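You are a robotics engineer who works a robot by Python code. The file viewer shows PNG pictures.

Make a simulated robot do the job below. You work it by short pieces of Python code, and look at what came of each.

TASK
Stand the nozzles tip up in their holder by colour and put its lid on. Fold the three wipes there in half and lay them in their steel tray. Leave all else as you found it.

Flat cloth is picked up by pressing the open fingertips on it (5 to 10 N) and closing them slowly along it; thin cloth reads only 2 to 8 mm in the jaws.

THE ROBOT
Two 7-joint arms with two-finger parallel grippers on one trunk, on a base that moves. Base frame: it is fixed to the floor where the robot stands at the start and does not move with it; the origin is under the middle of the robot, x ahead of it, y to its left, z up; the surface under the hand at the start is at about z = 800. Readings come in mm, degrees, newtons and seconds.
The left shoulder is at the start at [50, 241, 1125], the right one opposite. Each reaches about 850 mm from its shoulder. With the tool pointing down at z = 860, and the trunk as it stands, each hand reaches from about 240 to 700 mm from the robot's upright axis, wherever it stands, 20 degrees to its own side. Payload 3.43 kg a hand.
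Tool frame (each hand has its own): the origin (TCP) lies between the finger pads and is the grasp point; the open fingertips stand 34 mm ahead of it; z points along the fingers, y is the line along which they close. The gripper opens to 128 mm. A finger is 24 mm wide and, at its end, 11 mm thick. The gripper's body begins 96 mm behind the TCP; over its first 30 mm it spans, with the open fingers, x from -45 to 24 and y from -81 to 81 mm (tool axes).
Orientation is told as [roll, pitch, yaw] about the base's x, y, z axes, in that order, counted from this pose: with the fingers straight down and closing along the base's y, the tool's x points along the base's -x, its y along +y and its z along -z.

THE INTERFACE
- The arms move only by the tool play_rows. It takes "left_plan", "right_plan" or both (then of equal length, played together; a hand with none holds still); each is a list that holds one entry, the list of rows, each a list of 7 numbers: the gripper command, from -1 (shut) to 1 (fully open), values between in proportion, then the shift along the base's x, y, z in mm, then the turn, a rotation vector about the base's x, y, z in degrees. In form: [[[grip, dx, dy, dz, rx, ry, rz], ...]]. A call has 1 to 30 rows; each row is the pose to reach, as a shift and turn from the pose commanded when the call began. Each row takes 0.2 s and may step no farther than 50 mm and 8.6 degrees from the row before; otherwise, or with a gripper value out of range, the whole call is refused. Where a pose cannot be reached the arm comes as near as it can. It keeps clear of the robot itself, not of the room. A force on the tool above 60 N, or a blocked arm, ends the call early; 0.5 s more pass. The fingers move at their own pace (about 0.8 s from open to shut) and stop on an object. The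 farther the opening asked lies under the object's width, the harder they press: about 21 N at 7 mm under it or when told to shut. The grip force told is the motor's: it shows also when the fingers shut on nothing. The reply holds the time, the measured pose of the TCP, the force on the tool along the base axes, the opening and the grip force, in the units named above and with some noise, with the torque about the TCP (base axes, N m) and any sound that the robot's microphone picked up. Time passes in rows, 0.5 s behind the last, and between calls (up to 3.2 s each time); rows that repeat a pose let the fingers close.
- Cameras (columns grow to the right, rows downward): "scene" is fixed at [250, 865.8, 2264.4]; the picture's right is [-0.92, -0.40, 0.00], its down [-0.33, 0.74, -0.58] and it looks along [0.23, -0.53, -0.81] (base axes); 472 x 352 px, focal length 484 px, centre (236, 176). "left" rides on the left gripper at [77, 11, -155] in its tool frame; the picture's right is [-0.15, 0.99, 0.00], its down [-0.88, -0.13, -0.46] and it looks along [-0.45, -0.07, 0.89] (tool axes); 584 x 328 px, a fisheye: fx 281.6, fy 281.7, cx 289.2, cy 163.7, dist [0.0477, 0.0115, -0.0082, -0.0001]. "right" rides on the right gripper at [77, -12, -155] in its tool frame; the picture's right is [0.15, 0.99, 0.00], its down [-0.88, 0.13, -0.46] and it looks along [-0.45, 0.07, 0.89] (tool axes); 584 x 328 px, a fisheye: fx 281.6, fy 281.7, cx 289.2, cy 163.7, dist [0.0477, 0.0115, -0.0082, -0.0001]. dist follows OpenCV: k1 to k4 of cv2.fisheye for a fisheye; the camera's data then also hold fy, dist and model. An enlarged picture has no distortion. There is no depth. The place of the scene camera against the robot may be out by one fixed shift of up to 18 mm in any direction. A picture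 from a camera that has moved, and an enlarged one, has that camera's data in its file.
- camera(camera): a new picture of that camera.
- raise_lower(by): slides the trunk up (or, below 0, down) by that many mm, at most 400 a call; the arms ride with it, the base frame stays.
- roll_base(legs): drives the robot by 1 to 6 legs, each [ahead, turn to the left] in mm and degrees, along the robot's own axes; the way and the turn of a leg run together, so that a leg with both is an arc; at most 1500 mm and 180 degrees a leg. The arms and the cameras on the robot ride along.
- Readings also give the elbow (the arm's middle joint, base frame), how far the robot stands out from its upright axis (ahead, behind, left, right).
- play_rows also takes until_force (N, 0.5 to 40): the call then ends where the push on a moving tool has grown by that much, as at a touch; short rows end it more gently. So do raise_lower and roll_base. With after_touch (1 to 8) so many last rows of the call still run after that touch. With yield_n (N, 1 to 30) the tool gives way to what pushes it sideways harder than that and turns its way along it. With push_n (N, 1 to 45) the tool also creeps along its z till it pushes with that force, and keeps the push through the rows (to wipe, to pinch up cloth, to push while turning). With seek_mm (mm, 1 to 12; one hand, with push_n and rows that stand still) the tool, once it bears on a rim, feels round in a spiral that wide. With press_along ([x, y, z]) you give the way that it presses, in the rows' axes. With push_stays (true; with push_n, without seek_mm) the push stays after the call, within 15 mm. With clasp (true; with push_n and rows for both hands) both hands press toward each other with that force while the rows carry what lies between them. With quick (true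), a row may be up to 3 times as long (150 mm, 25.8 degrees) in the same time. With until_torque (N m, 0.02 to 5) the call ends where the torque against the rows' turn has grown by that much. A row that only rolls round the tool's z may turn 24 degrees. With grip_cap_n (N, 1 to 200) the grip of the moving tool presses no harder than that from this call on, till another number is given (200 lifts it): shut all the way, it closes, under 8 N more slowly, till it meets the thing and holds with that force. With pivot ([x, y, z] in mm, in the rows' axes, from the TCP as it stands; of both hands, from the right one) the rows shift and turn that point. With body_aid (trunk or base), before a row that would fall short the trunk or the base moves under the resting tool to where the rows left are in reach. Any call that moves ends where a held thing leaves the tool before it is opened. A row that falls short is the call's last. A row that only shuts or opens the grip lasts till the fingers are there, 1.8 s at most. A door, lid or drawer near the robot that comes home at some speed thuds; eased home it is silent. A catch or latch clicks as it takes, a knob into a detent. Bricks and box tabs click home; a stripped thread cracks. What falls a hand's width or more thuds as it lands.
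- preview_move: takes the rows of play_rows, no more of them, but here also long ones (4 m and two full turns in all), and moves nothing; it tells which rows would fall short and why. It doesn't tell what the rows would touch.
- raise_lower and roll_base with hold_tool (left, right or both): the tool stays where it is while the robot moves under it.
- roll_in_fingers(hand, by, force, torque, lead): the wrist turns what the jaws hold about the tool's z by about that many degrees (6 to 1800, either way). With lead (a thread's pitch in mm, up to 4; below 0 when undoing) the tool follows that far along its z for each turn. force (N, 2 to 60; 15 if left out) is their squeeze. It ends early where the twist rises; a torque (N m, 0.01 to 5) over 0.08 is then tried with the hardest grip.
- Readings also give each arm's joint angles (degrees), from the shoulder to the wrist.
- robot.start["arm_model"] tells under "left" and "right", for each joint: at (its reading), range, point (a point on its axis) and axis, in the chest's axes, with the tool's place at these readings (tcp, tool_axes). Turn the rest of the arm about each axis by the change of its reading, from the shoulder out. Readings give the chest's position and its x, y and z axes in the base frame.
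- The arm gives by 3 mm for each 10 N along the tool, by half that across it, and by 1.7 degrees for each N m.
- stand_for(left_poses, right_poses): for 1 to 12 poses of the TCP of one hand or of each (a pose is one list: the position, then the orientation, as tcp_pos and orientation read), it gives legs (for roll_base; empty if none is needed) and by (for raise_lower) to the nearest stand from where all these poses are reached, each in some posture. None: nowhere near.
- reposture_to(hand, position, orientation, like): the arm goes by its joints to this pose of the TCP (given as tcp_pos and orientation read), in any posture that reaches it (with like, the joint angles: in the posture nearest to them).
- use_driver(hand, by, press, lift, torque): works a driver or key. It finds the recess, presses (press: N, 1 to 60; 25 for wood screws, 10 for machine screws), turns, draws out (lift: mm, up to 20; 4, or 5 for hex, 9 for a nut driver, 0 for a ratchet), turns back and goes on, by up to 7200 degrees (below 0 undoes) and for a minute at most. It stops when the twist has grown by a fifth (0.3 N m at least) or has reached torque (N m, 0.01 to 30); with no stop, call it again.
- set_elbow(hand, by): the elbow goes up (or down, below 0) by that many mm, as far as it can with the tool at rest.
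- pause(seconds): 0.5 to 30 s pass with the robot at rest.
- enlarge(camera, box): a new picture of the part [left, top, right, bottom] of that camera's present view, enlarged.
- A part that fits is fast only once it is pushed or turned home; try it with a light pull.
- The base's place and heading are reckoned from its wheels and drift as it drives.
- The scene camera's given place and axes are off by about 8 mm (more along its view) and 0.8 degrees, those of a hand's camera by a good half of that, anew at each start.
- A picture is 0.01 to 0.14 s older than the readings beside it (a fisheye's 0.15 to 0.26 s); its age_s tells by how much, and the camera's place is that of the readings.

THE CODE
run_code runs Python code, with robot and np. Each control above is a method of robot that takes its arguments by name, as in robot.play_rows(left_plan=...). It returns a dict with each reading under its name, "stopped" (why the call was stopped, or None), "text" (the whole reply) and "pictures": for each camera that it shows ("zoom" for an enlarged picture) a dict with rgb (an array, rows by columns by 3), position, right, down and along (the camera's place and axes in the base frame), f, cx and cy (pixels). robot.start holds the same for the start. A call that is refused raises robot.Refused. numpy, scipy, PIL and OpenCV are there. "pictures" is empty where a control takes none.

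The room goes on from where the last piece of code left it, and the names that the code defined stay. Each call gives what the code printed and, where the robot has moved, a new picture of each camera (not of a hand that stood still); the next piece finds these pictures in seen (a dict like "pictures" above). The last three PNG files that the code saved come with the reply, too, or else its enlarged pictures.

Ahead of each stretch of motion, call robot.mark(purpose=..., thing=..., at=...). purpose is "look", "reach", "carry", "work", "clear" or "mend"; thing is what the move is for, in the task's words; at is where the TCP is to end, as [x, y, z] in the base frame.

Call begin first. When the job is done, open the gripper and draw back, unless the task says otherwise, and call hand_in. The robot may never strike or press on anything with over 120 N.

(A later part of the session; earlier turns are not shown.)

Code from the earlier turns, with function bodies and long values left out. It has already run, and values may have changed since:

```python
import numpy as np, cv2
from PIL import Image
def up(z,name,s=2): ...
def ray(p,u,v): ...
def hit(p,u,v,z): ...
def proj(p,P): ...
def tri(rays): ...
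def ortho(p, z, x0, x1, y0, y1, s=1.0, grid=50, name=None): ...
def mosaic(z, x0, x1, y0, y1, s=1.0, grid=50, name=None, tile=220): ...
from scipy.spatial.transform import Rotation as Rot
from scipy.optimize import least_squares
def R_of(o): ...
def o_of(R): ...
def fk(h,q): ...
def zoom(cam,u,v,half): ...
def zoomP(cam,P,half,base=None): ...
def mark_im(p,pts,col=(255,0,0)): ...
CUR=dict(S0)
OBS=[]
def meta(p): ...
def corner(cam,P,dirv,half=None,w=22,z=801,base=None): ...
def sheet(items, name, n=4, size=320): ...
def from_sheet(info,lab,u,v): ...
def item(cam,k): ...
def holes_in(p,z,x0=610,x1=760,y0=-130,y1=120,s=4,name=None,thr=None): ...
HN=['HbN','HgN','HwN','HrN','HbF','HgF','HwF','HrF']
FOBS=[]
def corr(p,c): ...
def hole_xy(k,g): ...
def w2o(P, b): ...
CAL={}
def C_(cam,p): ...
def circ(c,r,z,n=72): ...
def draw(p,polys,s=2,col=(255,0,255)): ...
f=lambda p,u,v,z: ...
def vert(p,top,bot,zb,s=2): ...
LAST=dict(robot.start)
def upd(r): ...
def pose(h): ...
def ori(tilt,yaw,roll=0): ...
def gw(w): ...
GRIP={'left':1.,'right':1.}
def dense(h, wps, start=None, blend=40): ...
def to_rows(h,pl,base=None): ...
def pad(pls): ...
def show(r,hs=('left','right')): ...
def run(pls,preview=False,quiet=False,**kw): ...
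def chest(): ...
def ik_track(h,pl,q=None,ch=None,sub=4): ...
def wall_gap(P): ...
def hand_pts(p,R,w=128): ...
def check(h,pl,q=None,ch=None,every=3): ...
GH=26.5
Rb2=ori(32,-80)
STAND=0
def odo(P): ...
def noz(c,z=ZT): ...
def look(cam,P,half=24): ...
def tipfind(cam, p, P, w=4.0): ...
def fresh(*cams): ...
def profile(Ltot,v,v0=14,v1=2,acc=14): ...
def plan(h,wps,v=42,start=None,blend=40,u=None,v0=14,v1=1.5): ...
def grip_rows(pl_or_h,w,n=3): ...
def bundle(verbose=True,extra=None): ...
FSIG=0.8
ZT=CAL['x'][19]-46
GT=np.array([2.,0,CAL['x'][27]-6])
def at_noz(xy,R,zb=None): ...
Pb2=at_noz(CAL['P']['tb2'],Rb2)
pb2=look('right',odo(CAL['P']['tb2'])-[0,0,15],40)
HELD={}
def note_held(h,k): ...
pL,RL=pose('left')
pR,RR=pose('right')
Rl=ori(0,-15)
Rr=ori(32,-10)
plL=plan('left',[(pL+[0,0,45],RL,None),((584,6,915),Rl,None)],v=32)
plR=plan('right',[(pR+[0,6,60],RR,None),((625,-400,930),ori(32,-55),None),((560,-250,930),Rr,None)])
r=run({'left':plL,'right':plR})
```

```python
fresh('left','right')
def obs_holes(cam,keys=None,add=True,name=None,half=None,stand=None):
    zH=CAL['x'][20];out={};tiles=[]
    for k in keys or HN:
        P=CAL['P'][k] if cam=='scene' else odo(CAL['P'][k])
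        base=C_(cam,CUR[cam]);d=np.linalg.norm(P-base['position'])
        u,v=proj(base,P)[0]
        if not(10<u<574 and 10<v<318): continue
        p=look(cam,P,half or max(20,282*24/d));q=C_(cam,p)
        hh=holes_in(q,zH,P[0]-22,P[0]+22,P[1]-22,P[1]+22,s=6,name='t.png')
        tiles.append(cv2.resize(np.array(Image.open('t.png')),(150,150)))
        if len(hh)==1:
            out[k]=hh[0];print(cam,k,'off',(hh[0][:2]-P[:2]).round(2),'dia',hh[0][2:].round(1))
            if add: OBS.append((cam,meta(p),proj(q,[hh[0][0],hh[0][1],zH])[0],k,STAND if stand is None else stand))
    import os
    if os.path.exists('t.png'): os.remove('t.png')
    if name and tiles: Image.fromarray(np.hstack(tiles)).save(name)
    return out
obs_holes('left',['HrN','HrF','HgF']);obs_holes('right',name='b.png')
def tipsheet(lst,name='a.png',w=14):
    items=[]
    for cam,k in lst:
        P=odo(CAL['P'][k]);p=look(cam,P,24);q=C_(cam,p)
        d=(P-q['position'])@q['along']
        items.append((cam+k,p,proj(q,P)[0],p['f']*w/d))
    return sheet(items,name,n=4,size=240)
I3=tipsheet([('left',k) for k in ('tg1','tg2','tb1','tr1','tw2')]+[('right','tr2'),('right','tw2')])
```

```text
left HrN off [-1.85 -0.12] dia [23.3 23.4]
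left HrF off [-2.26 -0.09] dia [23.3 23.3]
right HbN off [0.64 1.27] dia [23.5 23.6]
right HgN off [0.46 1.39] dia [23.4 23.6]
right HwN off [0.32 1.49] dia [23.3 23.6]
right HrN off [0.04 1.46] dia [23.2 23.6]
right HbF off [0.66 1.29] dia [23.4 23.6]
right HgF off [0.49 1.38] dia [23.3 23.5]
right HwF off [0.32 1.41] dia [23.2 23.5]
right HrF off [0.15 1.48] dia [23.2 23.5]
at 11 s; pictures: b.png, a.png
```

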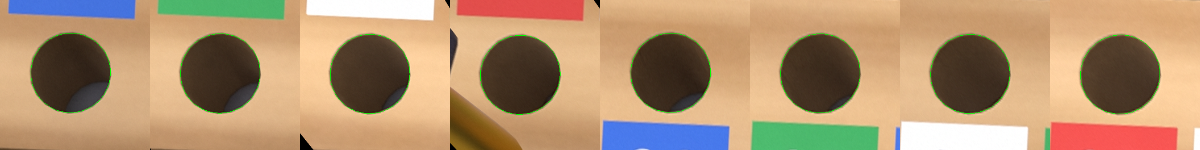

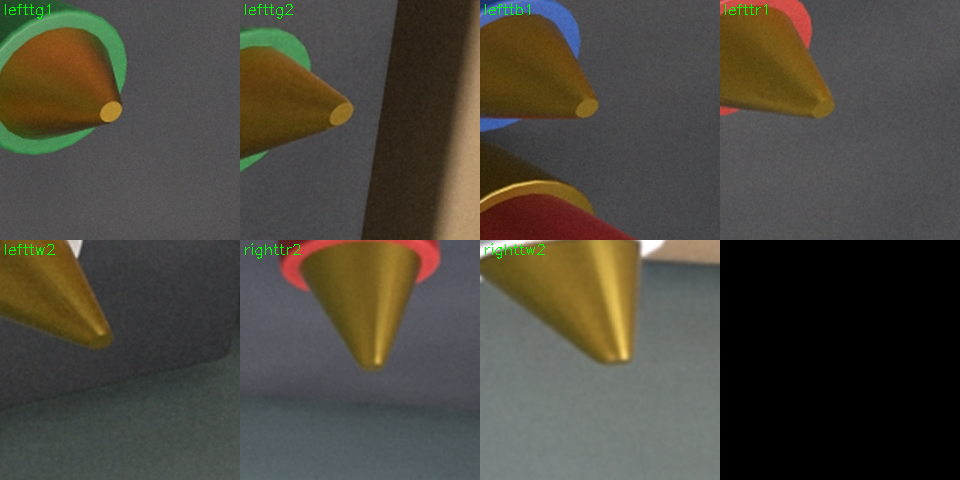

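```python
def addtips(info,d):
    for lab,(u,v) in d.items():
        p,uv=from_sheet(info,lab,u,v);OBS.append((lab[:-3],meta(p),uv,lab[-3:],STAND))
addtips(I3,{'lefttg1':(110.5,111),'lefttg2':(341,113),'lefttb1':(587,108),'lefttr1':(823,108),'lefttw2':(101,340),'righttr2':(373,366),'righttw2':(617,360)})
bundle(1)
r=upd(robot.roll_base(legs=[[120,0]]));show(r)
STAND=1
```

```text
scene pFL 0 [-0.72  0.61]
    scene cNR 0 [0.72 0.19]
    scene bNL 0 [0.81 0.02]
    right pFR 0 [0.74 0.29]
    left tg2 0 [-0.89 -0.61]
    right tb2 0 [-0.72 -0.21]
    left pFL 0 [-0.8  -0.65]
    right tb2 0 [ 0.13 -0.83]
   finger right -1 -1 [0.46 0.82]
   finger right 1 1 [-0.7   0.48]
scene [-2.28 -3.53  0.32  0.26  0.28 -0.27]
left [ 1.2  -2.36 -8.77 -0.24 -0.39 -0.16]
right [ 1.71 -1.49 -1.01  0.28 -0.27  0.26]
cost 48.7 z [802.36 846.8  830.09] [0.56 0.43 0.42] grid [674.27 -13.34  -2.52  41.93  57.71] finger [11.72 32.52] [0.17 0.51] B []
tb1 [686.8 204.5 846.8]; tb2 [ 643.5 -531.   846.8]; tg1 [621.  148.8 846.8]; tg2 [617.1 263.1 846.8]; tr1 [729.4 216.7 846.8]; tr2 [ 786.2 -123.5  846.8]; tw1 [372.1  34.3 846.8]; tw2 [841.9 242.  846.8]; HbN [642.7 -74.9 830.1]; HgN [644.5 -33.  830.1]; HwN [646.4   8.9 830.1]; HrN [648.2  50.8 830.1]; HbF [700.3 -77.4 830.1]; HgF [702.2 -35.6 830.1]; HwF [704.    6.3 830.1]; HrF [705.9  48.2 830.1]; 
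stopped: None | t 12.7
  left [702.6, 5.9, 915.0] [0.0, 0.4, -14.9] F [0.3, 0.0, 0.0] w 16.6 gf 19.8 elbow [475.0, 200.0, 1149.0] q [94.9, -3.7, -95.6, 40.8, -82.2, 90.1, -150.7]
  right [678.3, -250.5, 929.6] [0.2, -32.0, -10.1] F [0.2, -0.3, -0.9] w 16.6 gf 21.4 elbow [376.0, -466.0, 1180.0] q [106.7, 49.6, -110.2, 108.9, -113.4, 69.0, -104.5]
    robot x, y, heading: [116.4, -1.7, -0.0]
    chest position: [118.2, -0.6, 1125.0]
at 13 s; pictures: scene, right, left
```

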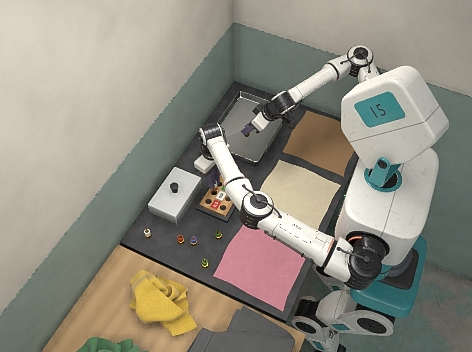

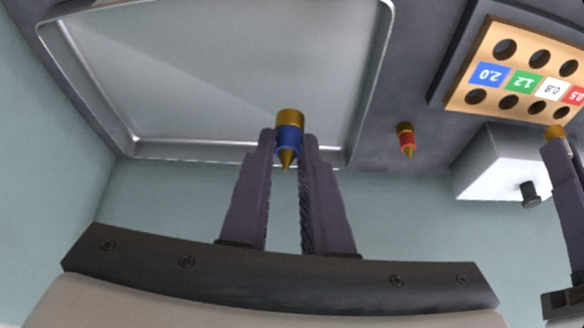

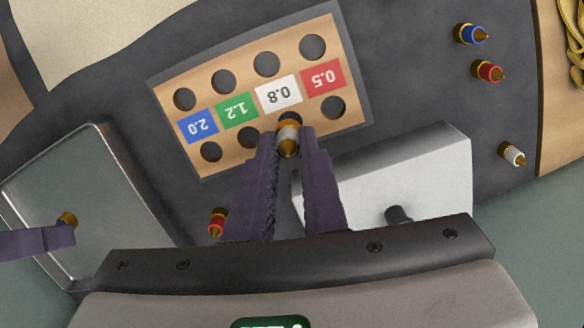

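```python
fresh('left','right','scene')
obs_holes('left');obs_holes('right')
I4=tipsheet([('left',k) for k in ('tb1','tr1','tw2','tr2')]+[('right','tr2')])
def held_view(h,name=None):
    p,R=pose(h);H=HELD[h];b=p+R@H['b'];ax=R@H['ax']
    z=look(h,b+ax*20,30);q=C_(h,z)
    e1=np.cross(ax,[0,1,0]);e1/=np.linalg.norm(e1);e2=np.cross(ax,e1);a=np.linspace(0,2*np.pi,72)[:,None]
    polys=[b+ax*t+rr*(np.cos(a)*e1+np.sin(a)*e2) for rr,t in ((11,0),(11,14),(9,32),(1.2,46))]
    im=draw(q,polys,1)
    if name: Image.fromarray(im).save(name)
    return z,im
zl_,il=held_view('left');zr_,ir=held_view('right')
Image.fromarray(np.hstack([il,ir])).save('b.png')
```

```text
left HbN off [-0.3  -0.74] dia [23.6 23.7]
left HgN off [-0.25 -0.56] dia [23.5 23.7]
left HwN off [-0.2  -0.42] dia [23.5 23.6]
left HrN off [-0.19 -0.32] dia [23.5 23.6]
left HbF off [ 0.01 -0.71] dia [23.6 23.6]
left HrF off [ 0.04 -0.42] dia [23.4 23.5]
right HbN off [1.55 0.84] dia [23.6 23.7]
right HgN off [1.59 1.04] dia [23.6 23.7]
right HwN off [1.62 1.19] dia [23.4 23.7]
right HbF off [1.86 0.42] dia [23.5 23.6]
right HgF off [1.9  0.57] dia [23.4 23.6]
right HwF off [2.01 0.83] dia [23.4 23.7]
right HrF off [2.05 0.98] dia [23.4 23.6]
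at 13 s; pictures: a.png, b.png
```

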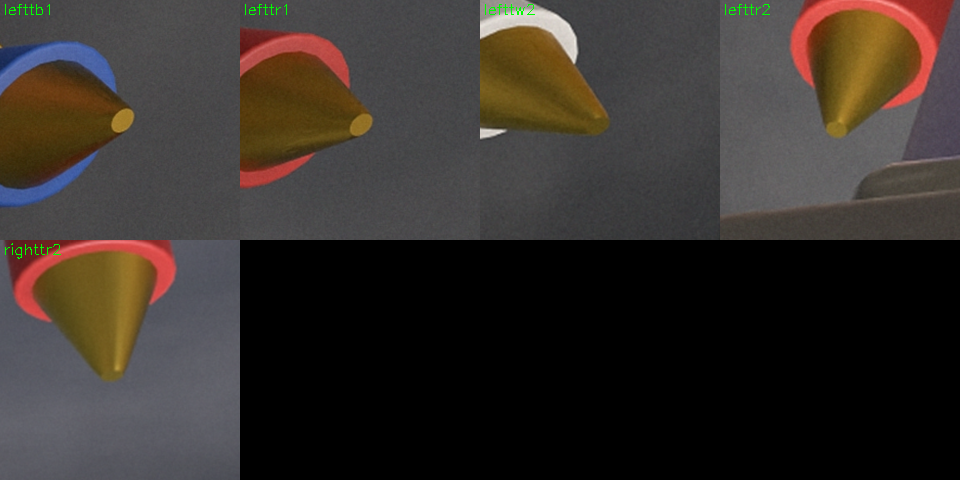

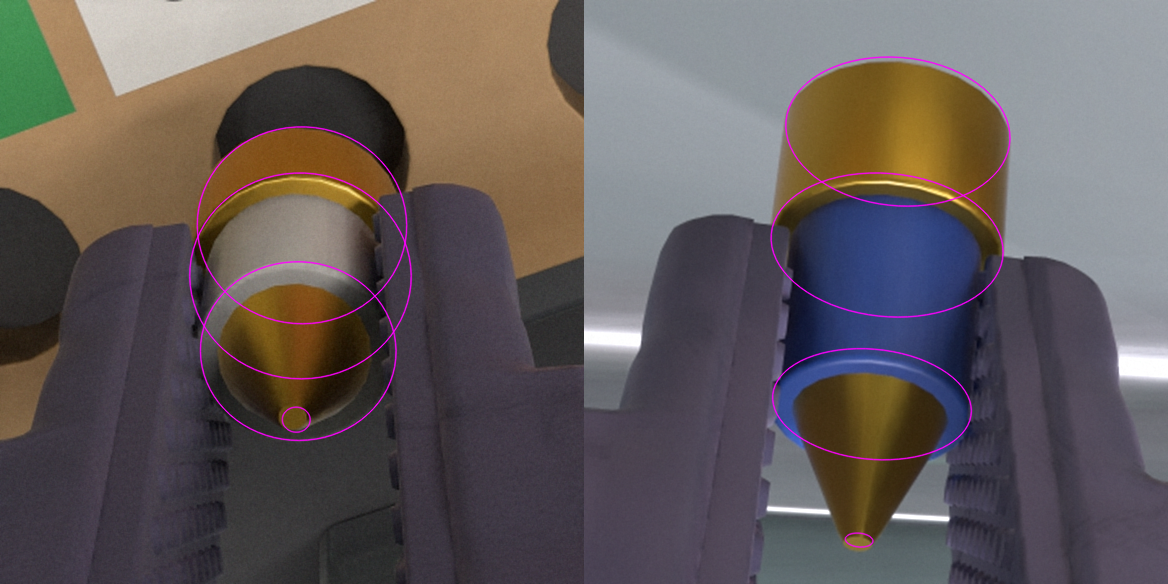

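```python
addtips(I4,{'lefttb1':(123,120),'lefttr1':(361,125),'lefttw2':(597,126),'lefttr2':(836.5,129.5),'righttr2':(112,374)})
bundle(1)
ZH=CAL['x'][20];ZT=CAL['x'][19]-45.7
OFF={'left':np.zeros(2),'right':np.array([1.2,0.9])}
def upright(h,R):
    # smallest turn of R that stands the held nozzle upright
    ax=R@HELD[h]['ax'];v=np.cross(ax,[0,0,1.]);return Rot.from_rotvec(v).as_matrix()@R
def over_hole(h,k,R,dz):
    c=odo(CAL['P'][k]);return np.array([c[0]+OFF[h][0],c[1]+OFF[h][1],ZH+dz])-R@HELD[h]['b']
def hover_check(h,k,name='a.png',keys=None):
    fresh(h)
    o=obs_holes(h,[x for x in (keys or HN) if x!=k],add=False)
    if o:
        c0=odo(CAL['P'][k])[:2]
        w=np.array([1/(20+np.linalg.norm(v[:2]-c0))**2 for v in o.values()])
        OFF[h]=(np.array([v[:2]-odo(CAL['P'][kk])[:2] for kk,v in o.items()])*w[:,None]).sum(0)/w.sum()
    p,R=pose(h);b=p+R@HELD[h]['b'];c=odo(CAL['P'][k])[:2]+OFF[h]
    print('OFF',OFF[h],'foot',b,'hole',c,'err',b[:2]-c,'axis',R@HELD[h]['ax'])
    z,im=held_view(h);q=C_(h,z)
    for P in [circ(c,11.8,ZH)]:
        cv2.polylines(im,[np.round(proj(q,P)*16).astype(np.int32)],False,(0,255,0),1,cv2.LINE_AA,4)
    Image.fromarray(im).save(name)
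Rl=upright('left',ori(0,-15))
r=run({'left':plan('left',[(over_hole('left','HwF',Rl,5),Rl,None)],v=14,v0=8)})
hover_check('left','HwF')
```

```text
scene pFL 0 [-0.76  0.81]
    scene bNL 0 [ 0.74 -0.02]
    left pFR 0 [-0.83  0.05]
    left pNL 0 [-0.7  -0.05]
    right pFR 0 [0.76 0.29]
    scene tw2 0 [ 0.75 -0.06]
    left tg1 0 [-0.86 -0.36]
    left tg2 0 [-1.13 -0.5 ]
    left pFL 0 [-0.72 -0.57]
    left tg2 0 [ 0.72 -0.05]
   finger right -1 -1 [0.47 0.89]
   finger right 1 1 [-0.73  0.58]
scene [-0.13 -2.05  2.17  0.32  0.22 -0.23]
left [ 1.41 -2.   -8.87 -0.25 -0.41 -0.18]
right [ 1.66 -1.61 -1.43  0.22 -0.25  0.26]
cost 70.3 z [803.07 847.68 831.02] [0.51 0.37 0.37] grid [673.84 -13.45  -2.53  41.91  57.85] finger [11.72 32.13] [0.17 0.47] B [[ 0.89 -0.2  -0.  ]]
tb1 [686.3 204.3 847.7]; tb2 [ 643.3 -530.4  847.7]; tg1 [620.8 148.6 847.7]; tg2 [616.9 262.6 847.7]; tr1 [729.  216.3 847.7]; tr2 [ 786.1 -123.6  847.7]; tw1 [372.2  34.4 847.7]; tw2 [841.2 241.5 847.7]; HbN [642.2 -75.  831. ]; HgN [644.  -33.1 831. ]; HwN [645.9   8.8 831. ]; HrN [647.7  50.6 831. ]; HbF [700.  -77.5 831. ]; HgF [701.8 -35.7 831. ]; HwF [703.7   6.2 831. ]; HrF [705.5  48.1 831. ]; 
stopped: None | t 13.7
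  left [707.0, 5.2, 888.2] [0.0, -0.3, -14.9] F [0.4, -0.3, 1.6] w 16.6 gf 19.7 elbow [476.0, 200.0, 1135.0] q [92.4, -3.9, -96.6, 40.5, -83.4, 87.2, -150.8]
    left joints allow a turn about the tool's z of: [20.0, -320.0]
    robot x, y, heading: [116.8, -1.7, -0.0]
    chest position: [118.8, -0.7, 1125.0]
left HbN off [0.42 0.19] dia [23.3 23.4]
left HgN off [ 0.44 -0.14] dia [23.2 23.4]
left HwN off [ 0.45 -0.52] dia [23.2 23.3]
left HrN off [ 0.44 -0.92] dia [23.2 23.3]
left HbF off [-0.15  0.26] dia [23.3 23.3]
left HrF off [-0.18 -0.96] dia [23.1 23.3]
OFF [ 0.18 -0.52] foot [705.17   5.78 836.01] hole [704.73   5.48] err [0.43 0.3 ] axis [-0. -0.  1.]
at 14 s; pictures: scene, left, a.png
```

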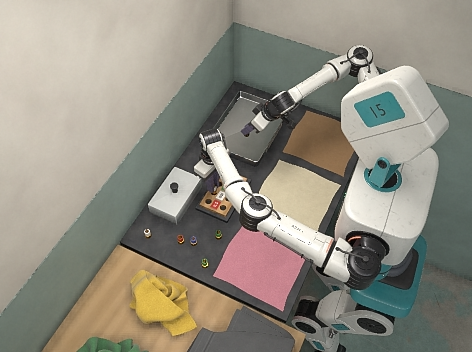

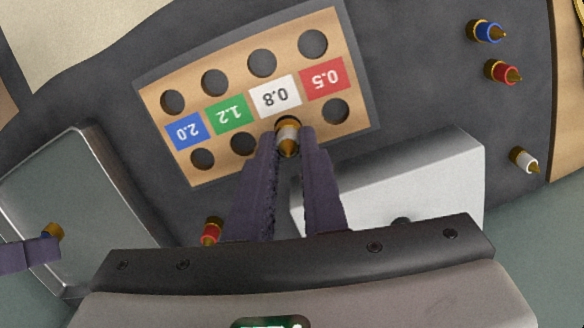

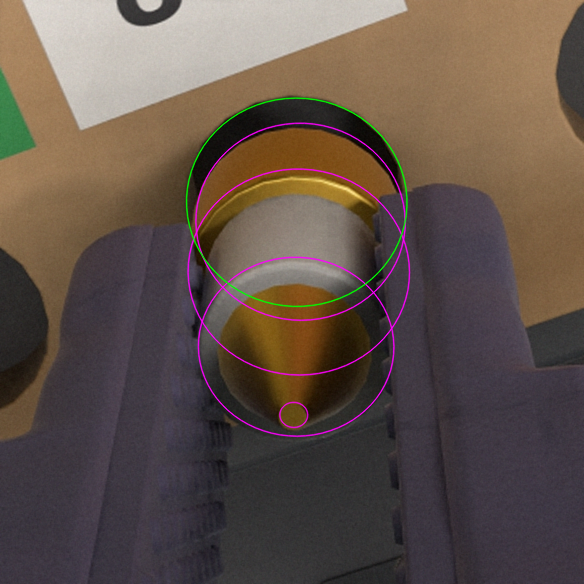

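```python
def insert(h,dxy,depth,uf=7):
    p,R=pose(h);g=GRIP[h];d=np.array([dxy[0],dxy[1],0])
    n=int(np.ceil((depth-2)/4.2))
    pl=[(p+d+[0,0,-2],R,g)]+[(p+d+[0,0,-2-(depth-2)*(i+1)/n],R,g) for i in range(n)]
    r=run({h:pl},until_force=uf,quiet=True)
    p2,R2=pose(h);print('stopped',r['stopped'],'sank',round(p[2]-p2[2],1),'foot',p2+R2@HELD[h]['b'],'F',r[h+'_force'],'w',r[h+'_width'])
    for line in r['text'].split('\n'):
        if 'sound' in line or 'hear' in line: print(line)
    return r
r=insert('left',(-0.2,-0.3),19)
fresh('left');held_view('left','a.png');
```

```text
stopped None sank 18.3 foot [705.37   5.58 817.71] F [1.2, -1.1, 2.9] w 17.0
at 15 s; pictures: scene, left, a.png
```

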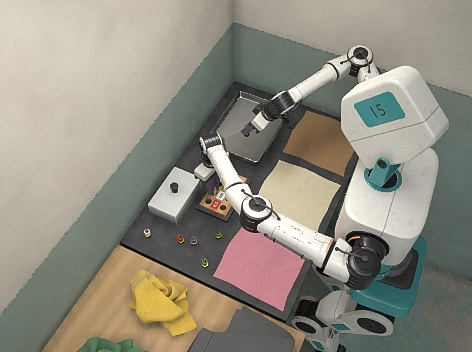

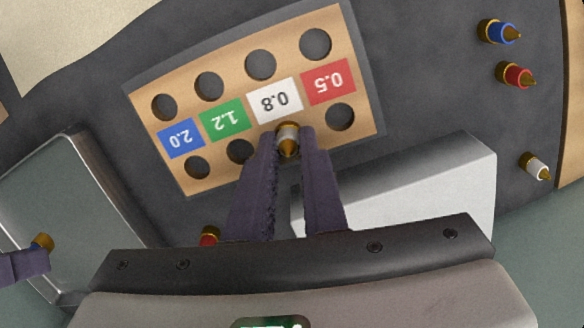

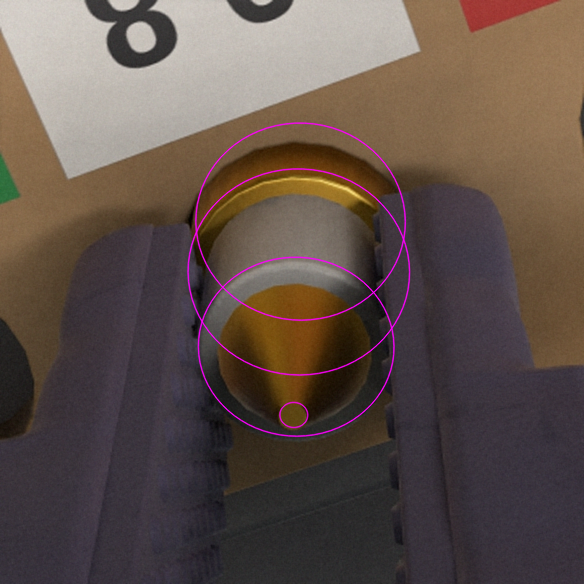

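```python
def grid_fit(h,keys=None):
    # hole grid (42 x 58) seen by this hand now: centre, yaw, height
    o=obs_holes(h,keys,add=False);q=C_(h,CUR[h]);c=q['position'];zH=CAL['x'][20]
    def res(x):
        g=[x[0],x[1],x[2],42,58];r=[]
        for k,v in o.items():
            P=c[:2]+(v[:2]-c[:2])*(c[2]-x[3])/(c[2]-zH);r+=list(P-hole_xy(k,g))
        return np.array(r)
    s=least_squares(res,[675,-13,-2.5,830.])
    print('grid',s.x,'rms',np.sqrt((s.fun**2).mean()).round(2));return s.x
print(LAST['left_orientation'],LAST['left_tcp_pos'])
gx=grid_fit('left',[k for k in HN if k!='HwF'])
print(hole_xy('HwF',[*gx[:3],42,58]))
z,im=held_view('left');q=C_('left',z);c=hole_xy('HwF',[*gx[:3],42,58])
cv2.polylines(im,[np.round(proj(q,circ(c,11.8,gx[3]))*16).astype(np.int32)],False,(0,255,0),1,cv2.LINE_AA,4)
Image.fromarray(cv2.resize(im,None,fx=2,fy=2,interpolation=cv2.INTER_CUBIC)).save('a.png')
```

```text
[0.0, -0.3, -14.9] [707.2, 5.0, 869.9]
left HbN off [-0.04  1.2 ] dia [23.2 23.3]
left HgN off [-0.03  0.77] dia [23.2 23.3]
left HwN off [0.  0.3] dia [23.2 23.3]
left HrN off [-0.09 -0.27] dia [23.1 23.2]
left HbF off [-0.77  1.28] dia [23.2 23.3]
left HrF off [-0.87 -0.28] dia [23.  23.2]
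grid [674.97 -13.94  -2.54 828.03] rms 0.05
[704.87   5.76]
at 15 s; pictures: a.png
```

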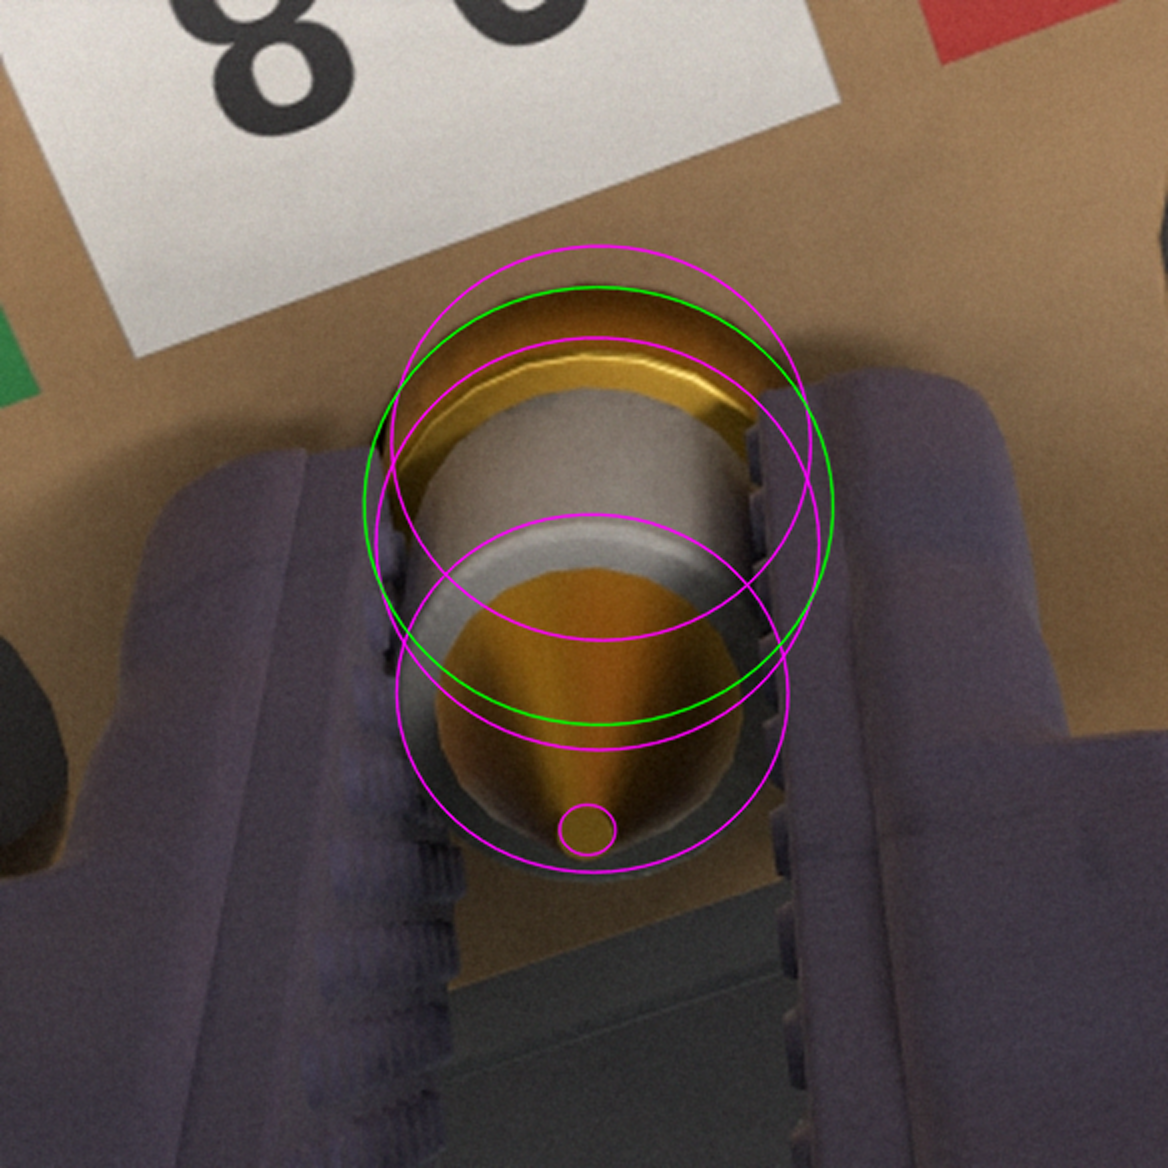

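```python
import io,contextlib
with contextlib.redirect_stdout(io.StringIO()):
    obs_holes('left',[k for k in HN if k!='HwF'])
EX=lambda x:[(x[24]-42)/.02,(x[25]-58)/.03]
bundle(1,EX)
ZH=CAL['x'][20];ZT=CAL['x'][19]-45.7;GT=np.array([2.,0,CAL['x'][27]-6])
p,R=pose('left');g=GRIP['left']
pl=[(p+[-.5,0,-1.5],R,g),(p+[-.5,0,-3],R,g),(p+[-.5,0,-3],R,gw(29)),(p+[-.5,0,-3],R,gw(29))]
r=run({'left':pl})
def pre(k,R,back=45):
    P=at_noz(odo(CAL['P'][k]),R);d=-R[:,2]*.5+np.array([0,0,.5]);return P+d/np.linalg.norm(d)*back,P
p,R=pose('left');Rg=ori(20,-12);A,P=pre('tg2',Rg,60)
plL=plan('left',[(p+[0,0,55],R,None),(A,Rg,38),(P,Rg,38)],v=40)
Rr=upright('right',ori(32,0));OFF['right']=np.array([.8,.6])
Hr=over_hole('right','HbF',Rr,6)
plR=plan('right',[(Hr+[0,-10,42],Rr,None),(Hr,Rr,None)],v=30)
plR=grip_rows('right',(GRIP['right']+1)*64,len(plL)-len(plR))+plR
check('left',plL);check('right',plR)
print([round(a[0][1]-b[0][1]) for a,b in zip(plL,plR)])
```

```text
scene pFL 0 [-0.79  0.8 ]
    left pFR 0 [-0.77  0.06]
    right pFR 0 [0.8  0.31]
    scene tw2 0 [ 0.71 -0.09]
    left tg1 0 [-0.76 -0.33]
    left tg2 0 [-0.95 -0.49]
    left pFL 0 [-0.8  -0.64]
    left tw2 0 [0.71 0.28]
    left HbF 1 [-0.45  0.82]
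   finger right 1 -1 [0.61 0.75]
   finger right -1 -1 [0.54 0.98]
scene [-1.73 -3.32  0.17  0.27  0.26 -0.28]
left [ 1.43 -1.74 -9.35 -0.19 -0.38 -0.22]
right [ 1.45 -1.77 -1.5   0.2  -0.22  0.24]
cost 81.8 z [803.02 847.63 830.71] [0.5  0.37 0.35] grid [674.03 -13.13  -2.49  41.99  57.99] finger [11.73 32.11] [0.17 0.46] B [[ 0.64 -0.3  -0.  ]]
tb1 [686.4 205.  847.6]; tb2 [ 643.3 -530.4  847.6]; tg1 [620.8 149.  847.6]; tg2 [616.8 263.3 847.6]; tr1 [729.2 217.  847.6]; tr2 [ 786.4 -123.4  847.6]; tw1 [372.1  34.4 847.6]; tw2 [841.5 242.2 847.6]; HbN [642.3 -74.8 830.7]; HgN [644.1 -32.8 830.7]; HwN [646.    9.1 830.7]; HrN [647.8  51.1 830.7]; HbF [700.3 -77.3 830.7]; HgF [702.1 -35.4 830.7]; HwF [703.9   6.6 830.7]; HrF [705.7  48.5 830.7]; 
stopped: None | t 16.2
  left [706.6, 4.8, 865.6] [-0.4, -0.1, -14.9] F [1.3, -0.2, 2.4] w 28.8 gf 0.1 elbow [476.0, 198.0, 1123.0] q [90.1, -4.2, -97.2, 39.7, -84.1, 85.3, -151.3]
    left joints allow a turn about the tool's z of: [20.0, -320.0]
    robot x, y, heading: [116.8, -1.7, -0.0]
    chest position: [118.7, -0.6, 1125.0]
0 [707.   5. 879.] elbow [ 477.  200. 1130.] gap el 697 hand 486/147 low 845 q [  91.   -4.  -97.   40.  -84.   86. -151.] err 0.2
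3 [683.  63. 919.] elbow [ 472.  298. 1159.] gap el 795 hand 544/181 low 884 q [  97.   14.  -96.   69.  -85.   85. -140.] err 0.0
6 [640. 170. 916.] elbow [ 415.  426. 1160.] gap el 921 hand 652/245 low 880 q [  99.   40.  -98.   99.  -93.   78. -134.] err 0.0
9 [604. 263. 899.] elbow [ 328.  506. 1143.] gap el 997 hand 746/295 low 863 q [  98.   62. -100.  116. -102.   71. -136.] err 0.0
12 [610. 265. 855.] elbow [ 335.  503. 1129.] gap el 994 hand 748/288 low 819 q [  93.   61. -103.  113. -107.   65. -135.] err 0.1
13 [611. 264. 854.] elbow [ 335.  503. 1129.] gap el 994 hand 748/288 low 818 q [  93.   61. -103.  113. -107.   65. -135.] err 0.0
0 [ 679. -250.  930.] elbow [ 377. -466. 1180.] gap el 27 hand 238/195 low 894 q [ 107.   50. -110.  109. -113.   69. -105.] err 0.0
3 [ 679. -250.  930.] elbow [ 377. -466. 1180.] gap el 27 hand 238/195 low 894 q [ 107.   50. -110.  109. -113.   69. -105.] err 0.0
6 [ 683. -181.  930.] elbow [ 412. -425. 1186.] gap el 69 hand 307/195 low 894 q [ 105.   40. -109.  107. -113.   70. -101.] err 0.1
9 [688. -95. 927.] elbow [ 447. -366. 1186.] gap el 130 hand 389/193 low 892 q [ 104.   27. -107.  101. -112.   70. -100.] err 0.1
12 [689. -77. 889.] elbow [ 458. -348. 1167.] gap el 148 hand 406/194 low 854 q [ 100.   24. -109.   98. -117.   67.  -96.] err 0.1
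13 [689. -77. 888.] elbow [ 458. -348. 1167.] gap el 149 hand 406/194 low 852 q [  99.   23. -109.   98. -117.   67.  -96.] err 0.0
[255, 257, 278, 313, 335, 344, 350, 357, 364, 359, 348, 344, 342, 342]
at 16 s; pictures: scene, left, 201_zoom.png, 202_zoom.png, 203_zoom.png
```

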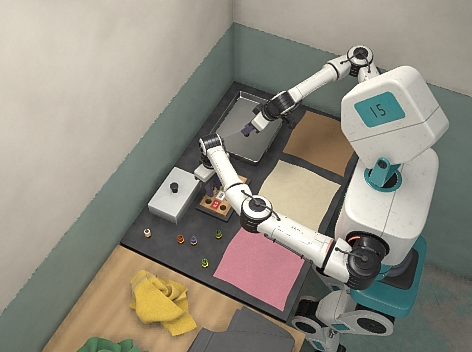

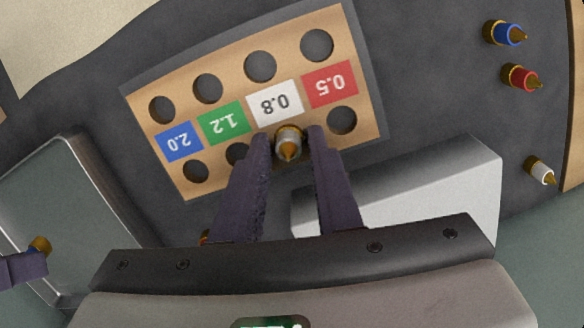

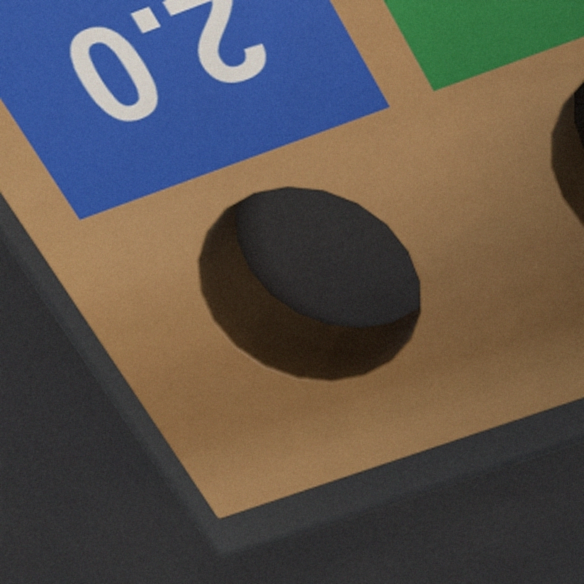

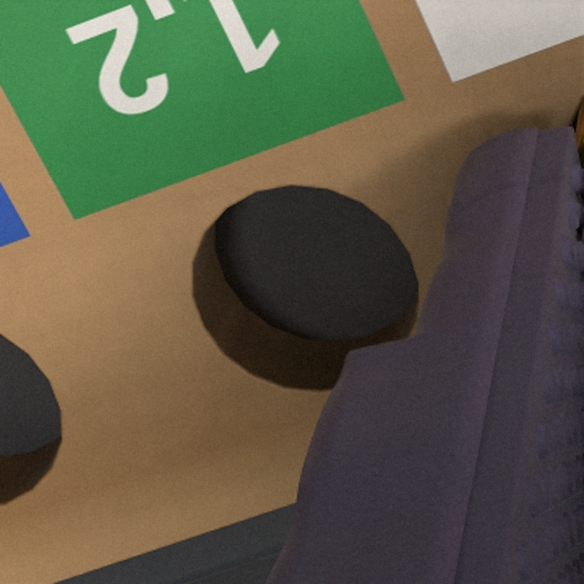

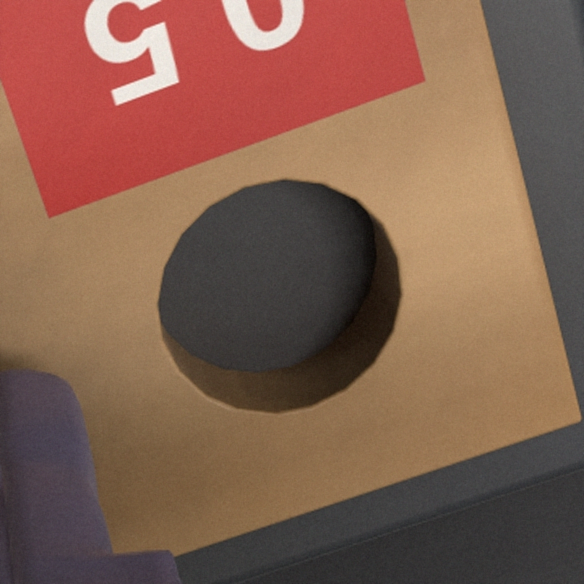

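```python
robot.mark(purpose='carry',thing='blue nozzle to its holder, other hand to a green nozzle',at=[float(a) for a in Hr])
r=run({'left':plL,'right':plR})
def hover_check(h,k,name='a.png',keys=None):
    fresh(h)
    free=[x for x in (keys or HN) if x!=k and x not in FILLED]
    with contextlib.redirect_stdout(io.StringIO()) as so:
        o=obs_holes(h,free,add=False)
    p,R=pose(h);b=p+R@HELD[h]['b']
    c=odo(CAL['P'][k])[:2]+OFF[h];zh=ZH
    if len(o)>=3:
        q=C_(h,CUR[h]);cc=q['position']
        def res(x):
            return np.concatenate([cc[:2]+(v[:2]-cc[:2])*(cc[2]-x[3])/(cc[2]-ZH)-hole_xy(kk,[*x[:3],42,58]) for kk,v in o.items()])
        s=least_squares(res,[675,-13,-2.5,830.]);c=hole_xy(k,[*s.x[:3],42,58]);zh=s.x[3]
        print(len(o),'holes; grid',s.x,'rms',np.sqrt((s.fun**2).mean()).round(2))
    else: print(so.getvalue())
    print('foot',b,'hole',c,zh,'shift',c-b[:2],'height',round(b[2]-zh,1),'off',c-odo(CAL['P'][k])[:2],'axis',R@HELD[h]['ax'])
    z,im=held_view(h);q=C_(h,z)
    cv2.polylines(im,[np.round(proj(q,circ(c,11.8,zh))*16).astype(np.int32)],False,(0,255,0),1,cv2.LINE_AA,4)
    Image.fromarray(cv2.resize(im,None,fx=1.5,fy=1.5,interpolation=cv2.INTER_CUBIC)).save(name)
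    return c-b[:2],b[2]-zh
FILLED={'HwF'}
sh,ht=hover_check('right','HbF')
fresh('left');pa=look('left',odo(CAL['P']['tg2'])-[0,0,15],30)
Image.fromarray(draw(C_('left',pa),noz(odo(CAL['P']['tg2']),ZT),1)).save('b.png')
```

```text
stopped: None | t 19.5
  left [610.4, 265.2, 854.2] [0.4, -20.3, -12.2] F [0.7, 0.9, 1.1] w 37.8 gf 0.1 elbow [334.0, 503.0, 1128.0] q [92.4, 61.4, -102.3, 113.7, -107.7, 65.4, -135.2]
  right [688.8, -77.0, 887.8] [0.1, -32.4, 0.1] F [-1.1, -1.7, 1.2] w 16.6 gf 21.0 elbow [458.0, -348.0, 1166.0] q [99.2, 23.6, -108.4, 98.6, -117.2, 67.5, -96.1]
    left joints allow a turn about the tool's z of: [40.0, -310.0]
    right joints allow a turn about the tool's z of: [310.0, -80.0]
    robot x, y, heading: [116.8, -1.7, -0.0]
    chest position: [118.8, -0.6, 1125.4]
6 holes; grid [675.44 -13.04  -2.58 830.5 ] rms 0.06
foot [701.66 -76.93 837.05] hole [701.57 -77.28] 830.502333097969 shift [-0.09 -0.36] height 6.6 off [0.67 0.33] axis [-0. -0.  1.]
at 19 s; pictures: scene, right, left, a.png, b.png
```

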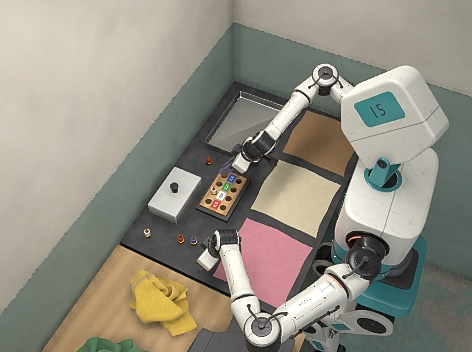

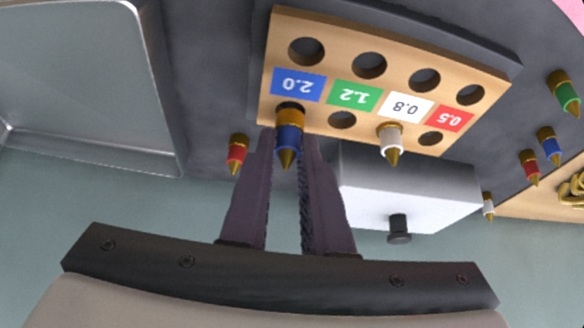

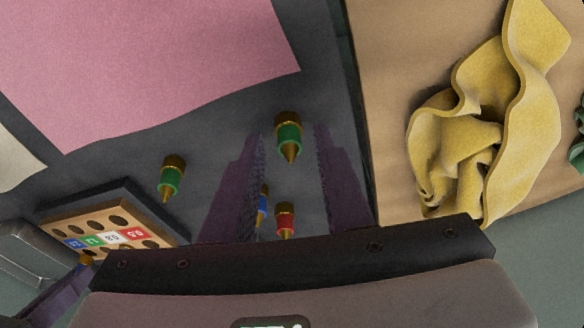

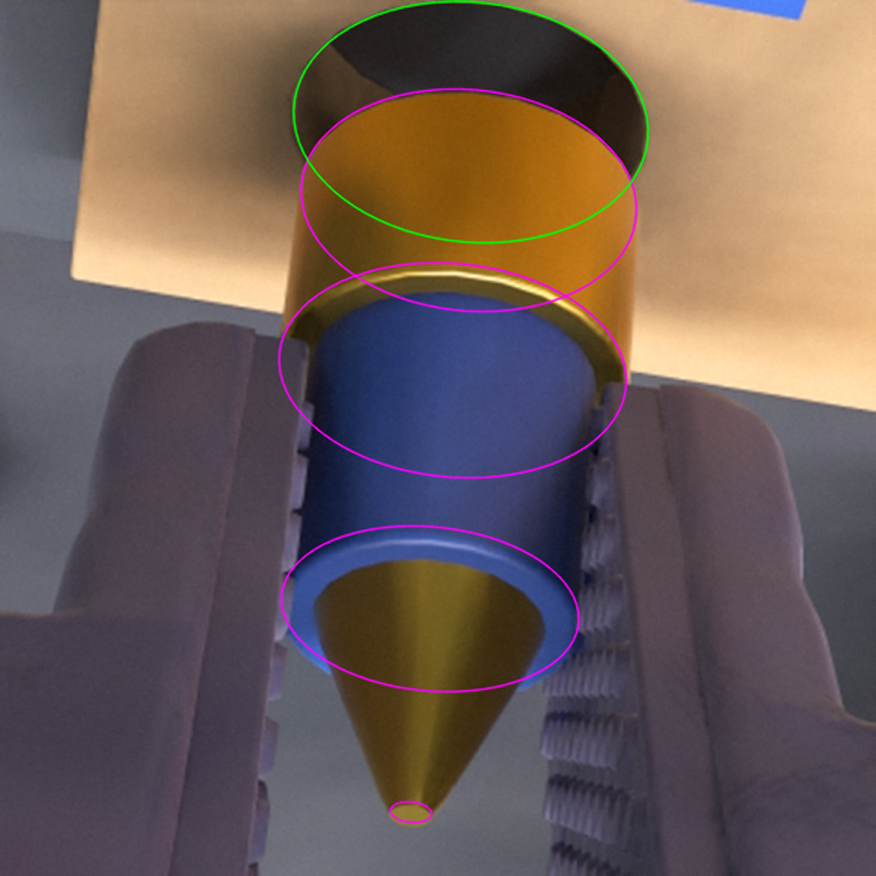

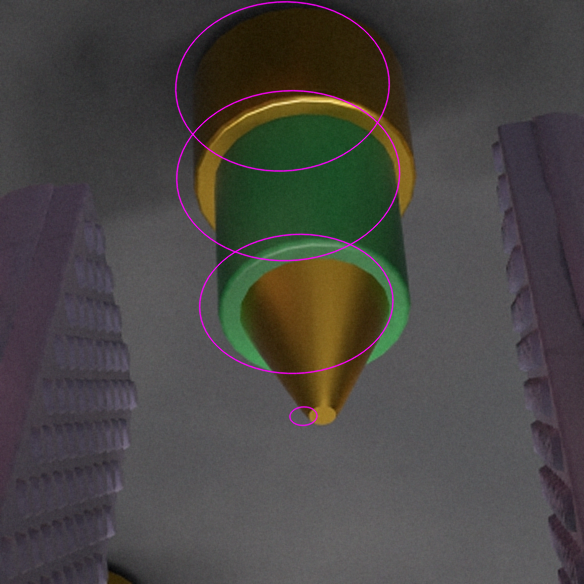

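```python
r=insert('right',sh+[-.3,-.15],ht+12.2)
if r['stopped'] is None or pose('right')[0][2]<888-16:
    r=run({'right':grip_rows('right',29,3),'left':grip_rows('left',18,1)+grip_rows('left',6,2)})
    FILLED.add('HbF');note_held('left','tg2')
    fresh('left','right');a=held_view('left')[1];b=held_view('right')[1];Image.fromarray(np.hstack([a,b])).save('a.png')
```

```text
stopped None sank 18.7 foot [703.11 -78.04 818.44] F [3.1, -1.0, 0.0] w 16.6
stopped: None | t 22.2
  right [688.5, -77.4, 868.9] [-0.1, -32.3, 0.2] F [-0.7, -0.6, 0.6] w 28.8 gf 0.1 elbow [460.0, -346.0, 1156.0] q [97.3, 23.2, -109.5, 98.1, -119.3, 66.4, -94.9]
  left [610.4, 265.4, 854.1] [0.3, -20.2, -12.1] F [-0.2, 0.3, 1.8] w 16.6 gf 18.1 elbow [334.0, 503.0, 1128.0] q [92.3, 61.3, -102.3, 113.7, -107.7, 65.4, -135.3]
    left joints allow a turn about the tool's z of: [40.0, -310.0]
    right joints allow a turn about the tool's z of: [300.0, -90.0]
    robot x, y, heading: [116.8, -1.7, -0.0]
    chest position: [118.7, -0.6, 1125.4]
left tg2 foot in tool [11.06 -0.13 51.51] axis [-0.35  0.   -0.94]
at 22 s; pictures: scene, right, left, a.png
```

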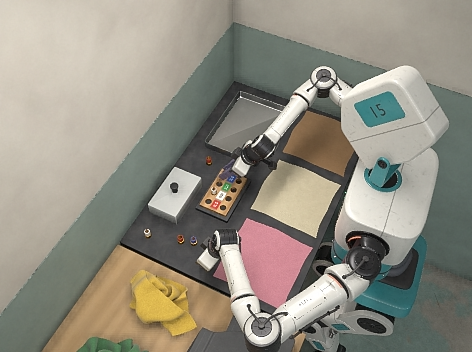

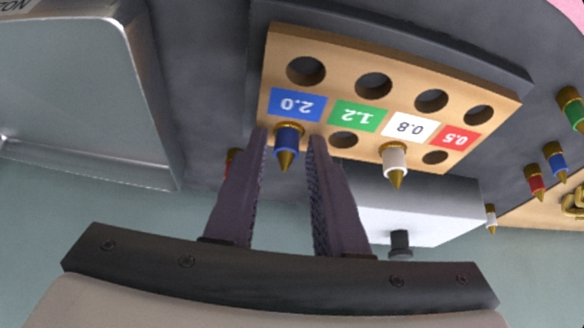

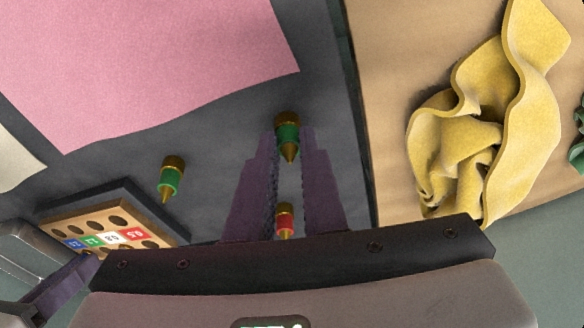

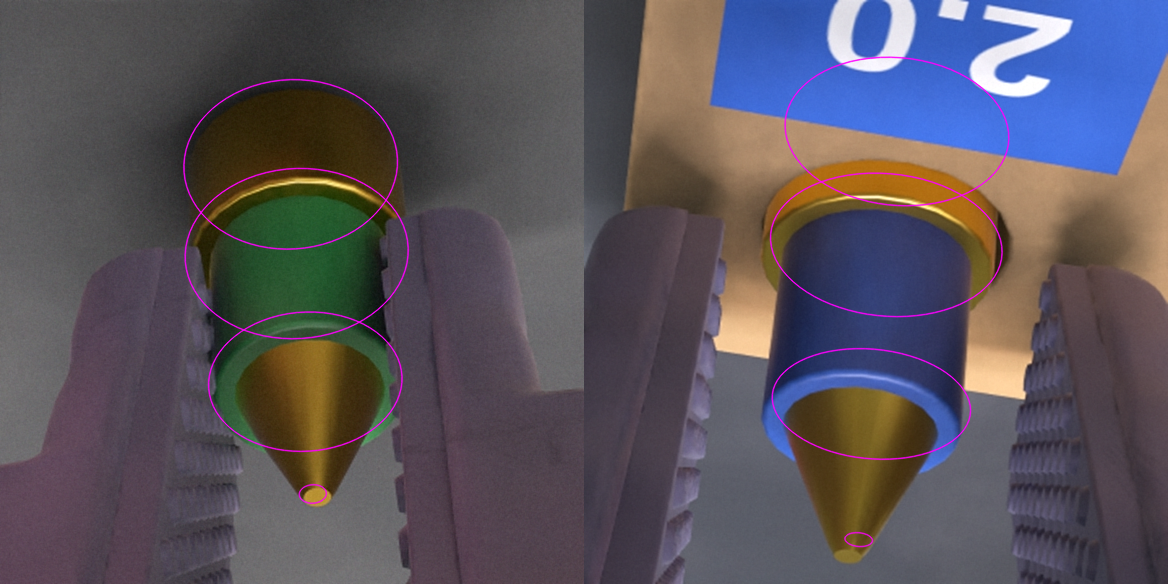

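```python
def fetch(h,k,R,up=55,w=36,via=None):
    p,R0_=pose(h);A,P=pre(k,R,62)
    wps=[(p+[0,0,up],R0_,None)]+(via or [])+[(A,R,w),(P,R,w)]
    pl=plan(h,wps,v=40)
    return pl,P
def grasp_view(h,k,name='b.png'):
    fresh(h);pa=look(h,odo(CAL['P'][k])-[0,0,20],30)
    Image.fromarray(draw(C_(h,pa),noz(odo(CAL['P'][k]),ZT),1)).save(name)
Rq=ori(24,0)
pl,P=fetch('right','tr2',Rq,up=52)
tr=check('right',pl,every=1)
```

```text
0 [688. -77. 882.] elbow [ 458. -348. 1163.] gap el 149 hand 406/194 low 847 q [  99.   23. -109.   99. -118.   67.  -96.] err 0.3
1 [690. -78. 907.] elbow [ 456. -350. 1176.] gap el 146 hand 405/192 low 872 q [ 101.   24. -107.   99. -115.   69.  -98.] err 0.0
2 [711. -91. 919.] elbow [ 454. -352. 1179.] gap el 144 hand 394/171 low 883 q [ 102.   24. -106.   93. -109.   68. -106.] err 0.2
3 [ 744. -111.  915.] elbow [ 458. -346. 1171.] gap el 150 hand 376/139 low 880 q [ 100.   23. -105.   82. -103.   67. -117.] err 0.2
4 [ 766. -122.  899.] elbow [ 463. -336. 1158.] gap el 161 hand 365/117 low 863 q [  97.   21. -104.   72. -100.   66. -125.] err 0.0
5 [ 774. -124.  875.] elbow [ 466. -330. 1145.] gap el 167 hand 364/110 low 839 q [  95.   20. -105.   70. -101.   64. -125.] err 0.0
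6 [ 777. -124.  861.] elbow [ 467. -327. 1137.] gap el 170 hand 364/107 low 825 q [  93.   19. -106.   68. -101.   62. -126.] err 0.3
7 [ 778. -124.  855.] elbow [ 468. -325. 1134.] gap el 172 hand 364/106 low 819 q [  93.   19. -106.   68. -102.   62. -126.] err 0.1
8 [ 778. -124.  853.] elbow [ 468. -325. 1133.] gap el 172 hand 364/105 low 817 q [  93.   19. -106.   67. -102.   62. -126.] err 0.0
at 22 s; pictures: none, as the robot has not moved
```

```python
robot.mark(purpose='reach',thing='red nozzle beside the tray',at=[float(a) for a in P])
r=run({'right':pl});grasp_view('right','tr2')
```

```text
stopped: None | t 24.4
  right [778.0, -123.8, 852.9] [0.2, -23.8, -0.4] F [-0.9, -0.1, 0.5] w 36.8 gf 0.0 elbow [468.0, -325.0, 1132.0] q [92.2, 19.1, -105.3, 67.2, -101.8, 62.0, -125.8]
    right joints allow a turn about the tool's z of: [320.0, -40.0]
    robot x, y, heading: [116.8, -1.7, -0.0]
    chest position: [118.7, -0.6, 1125.4]
at 24 s; pictures: scene, right, b.png
```

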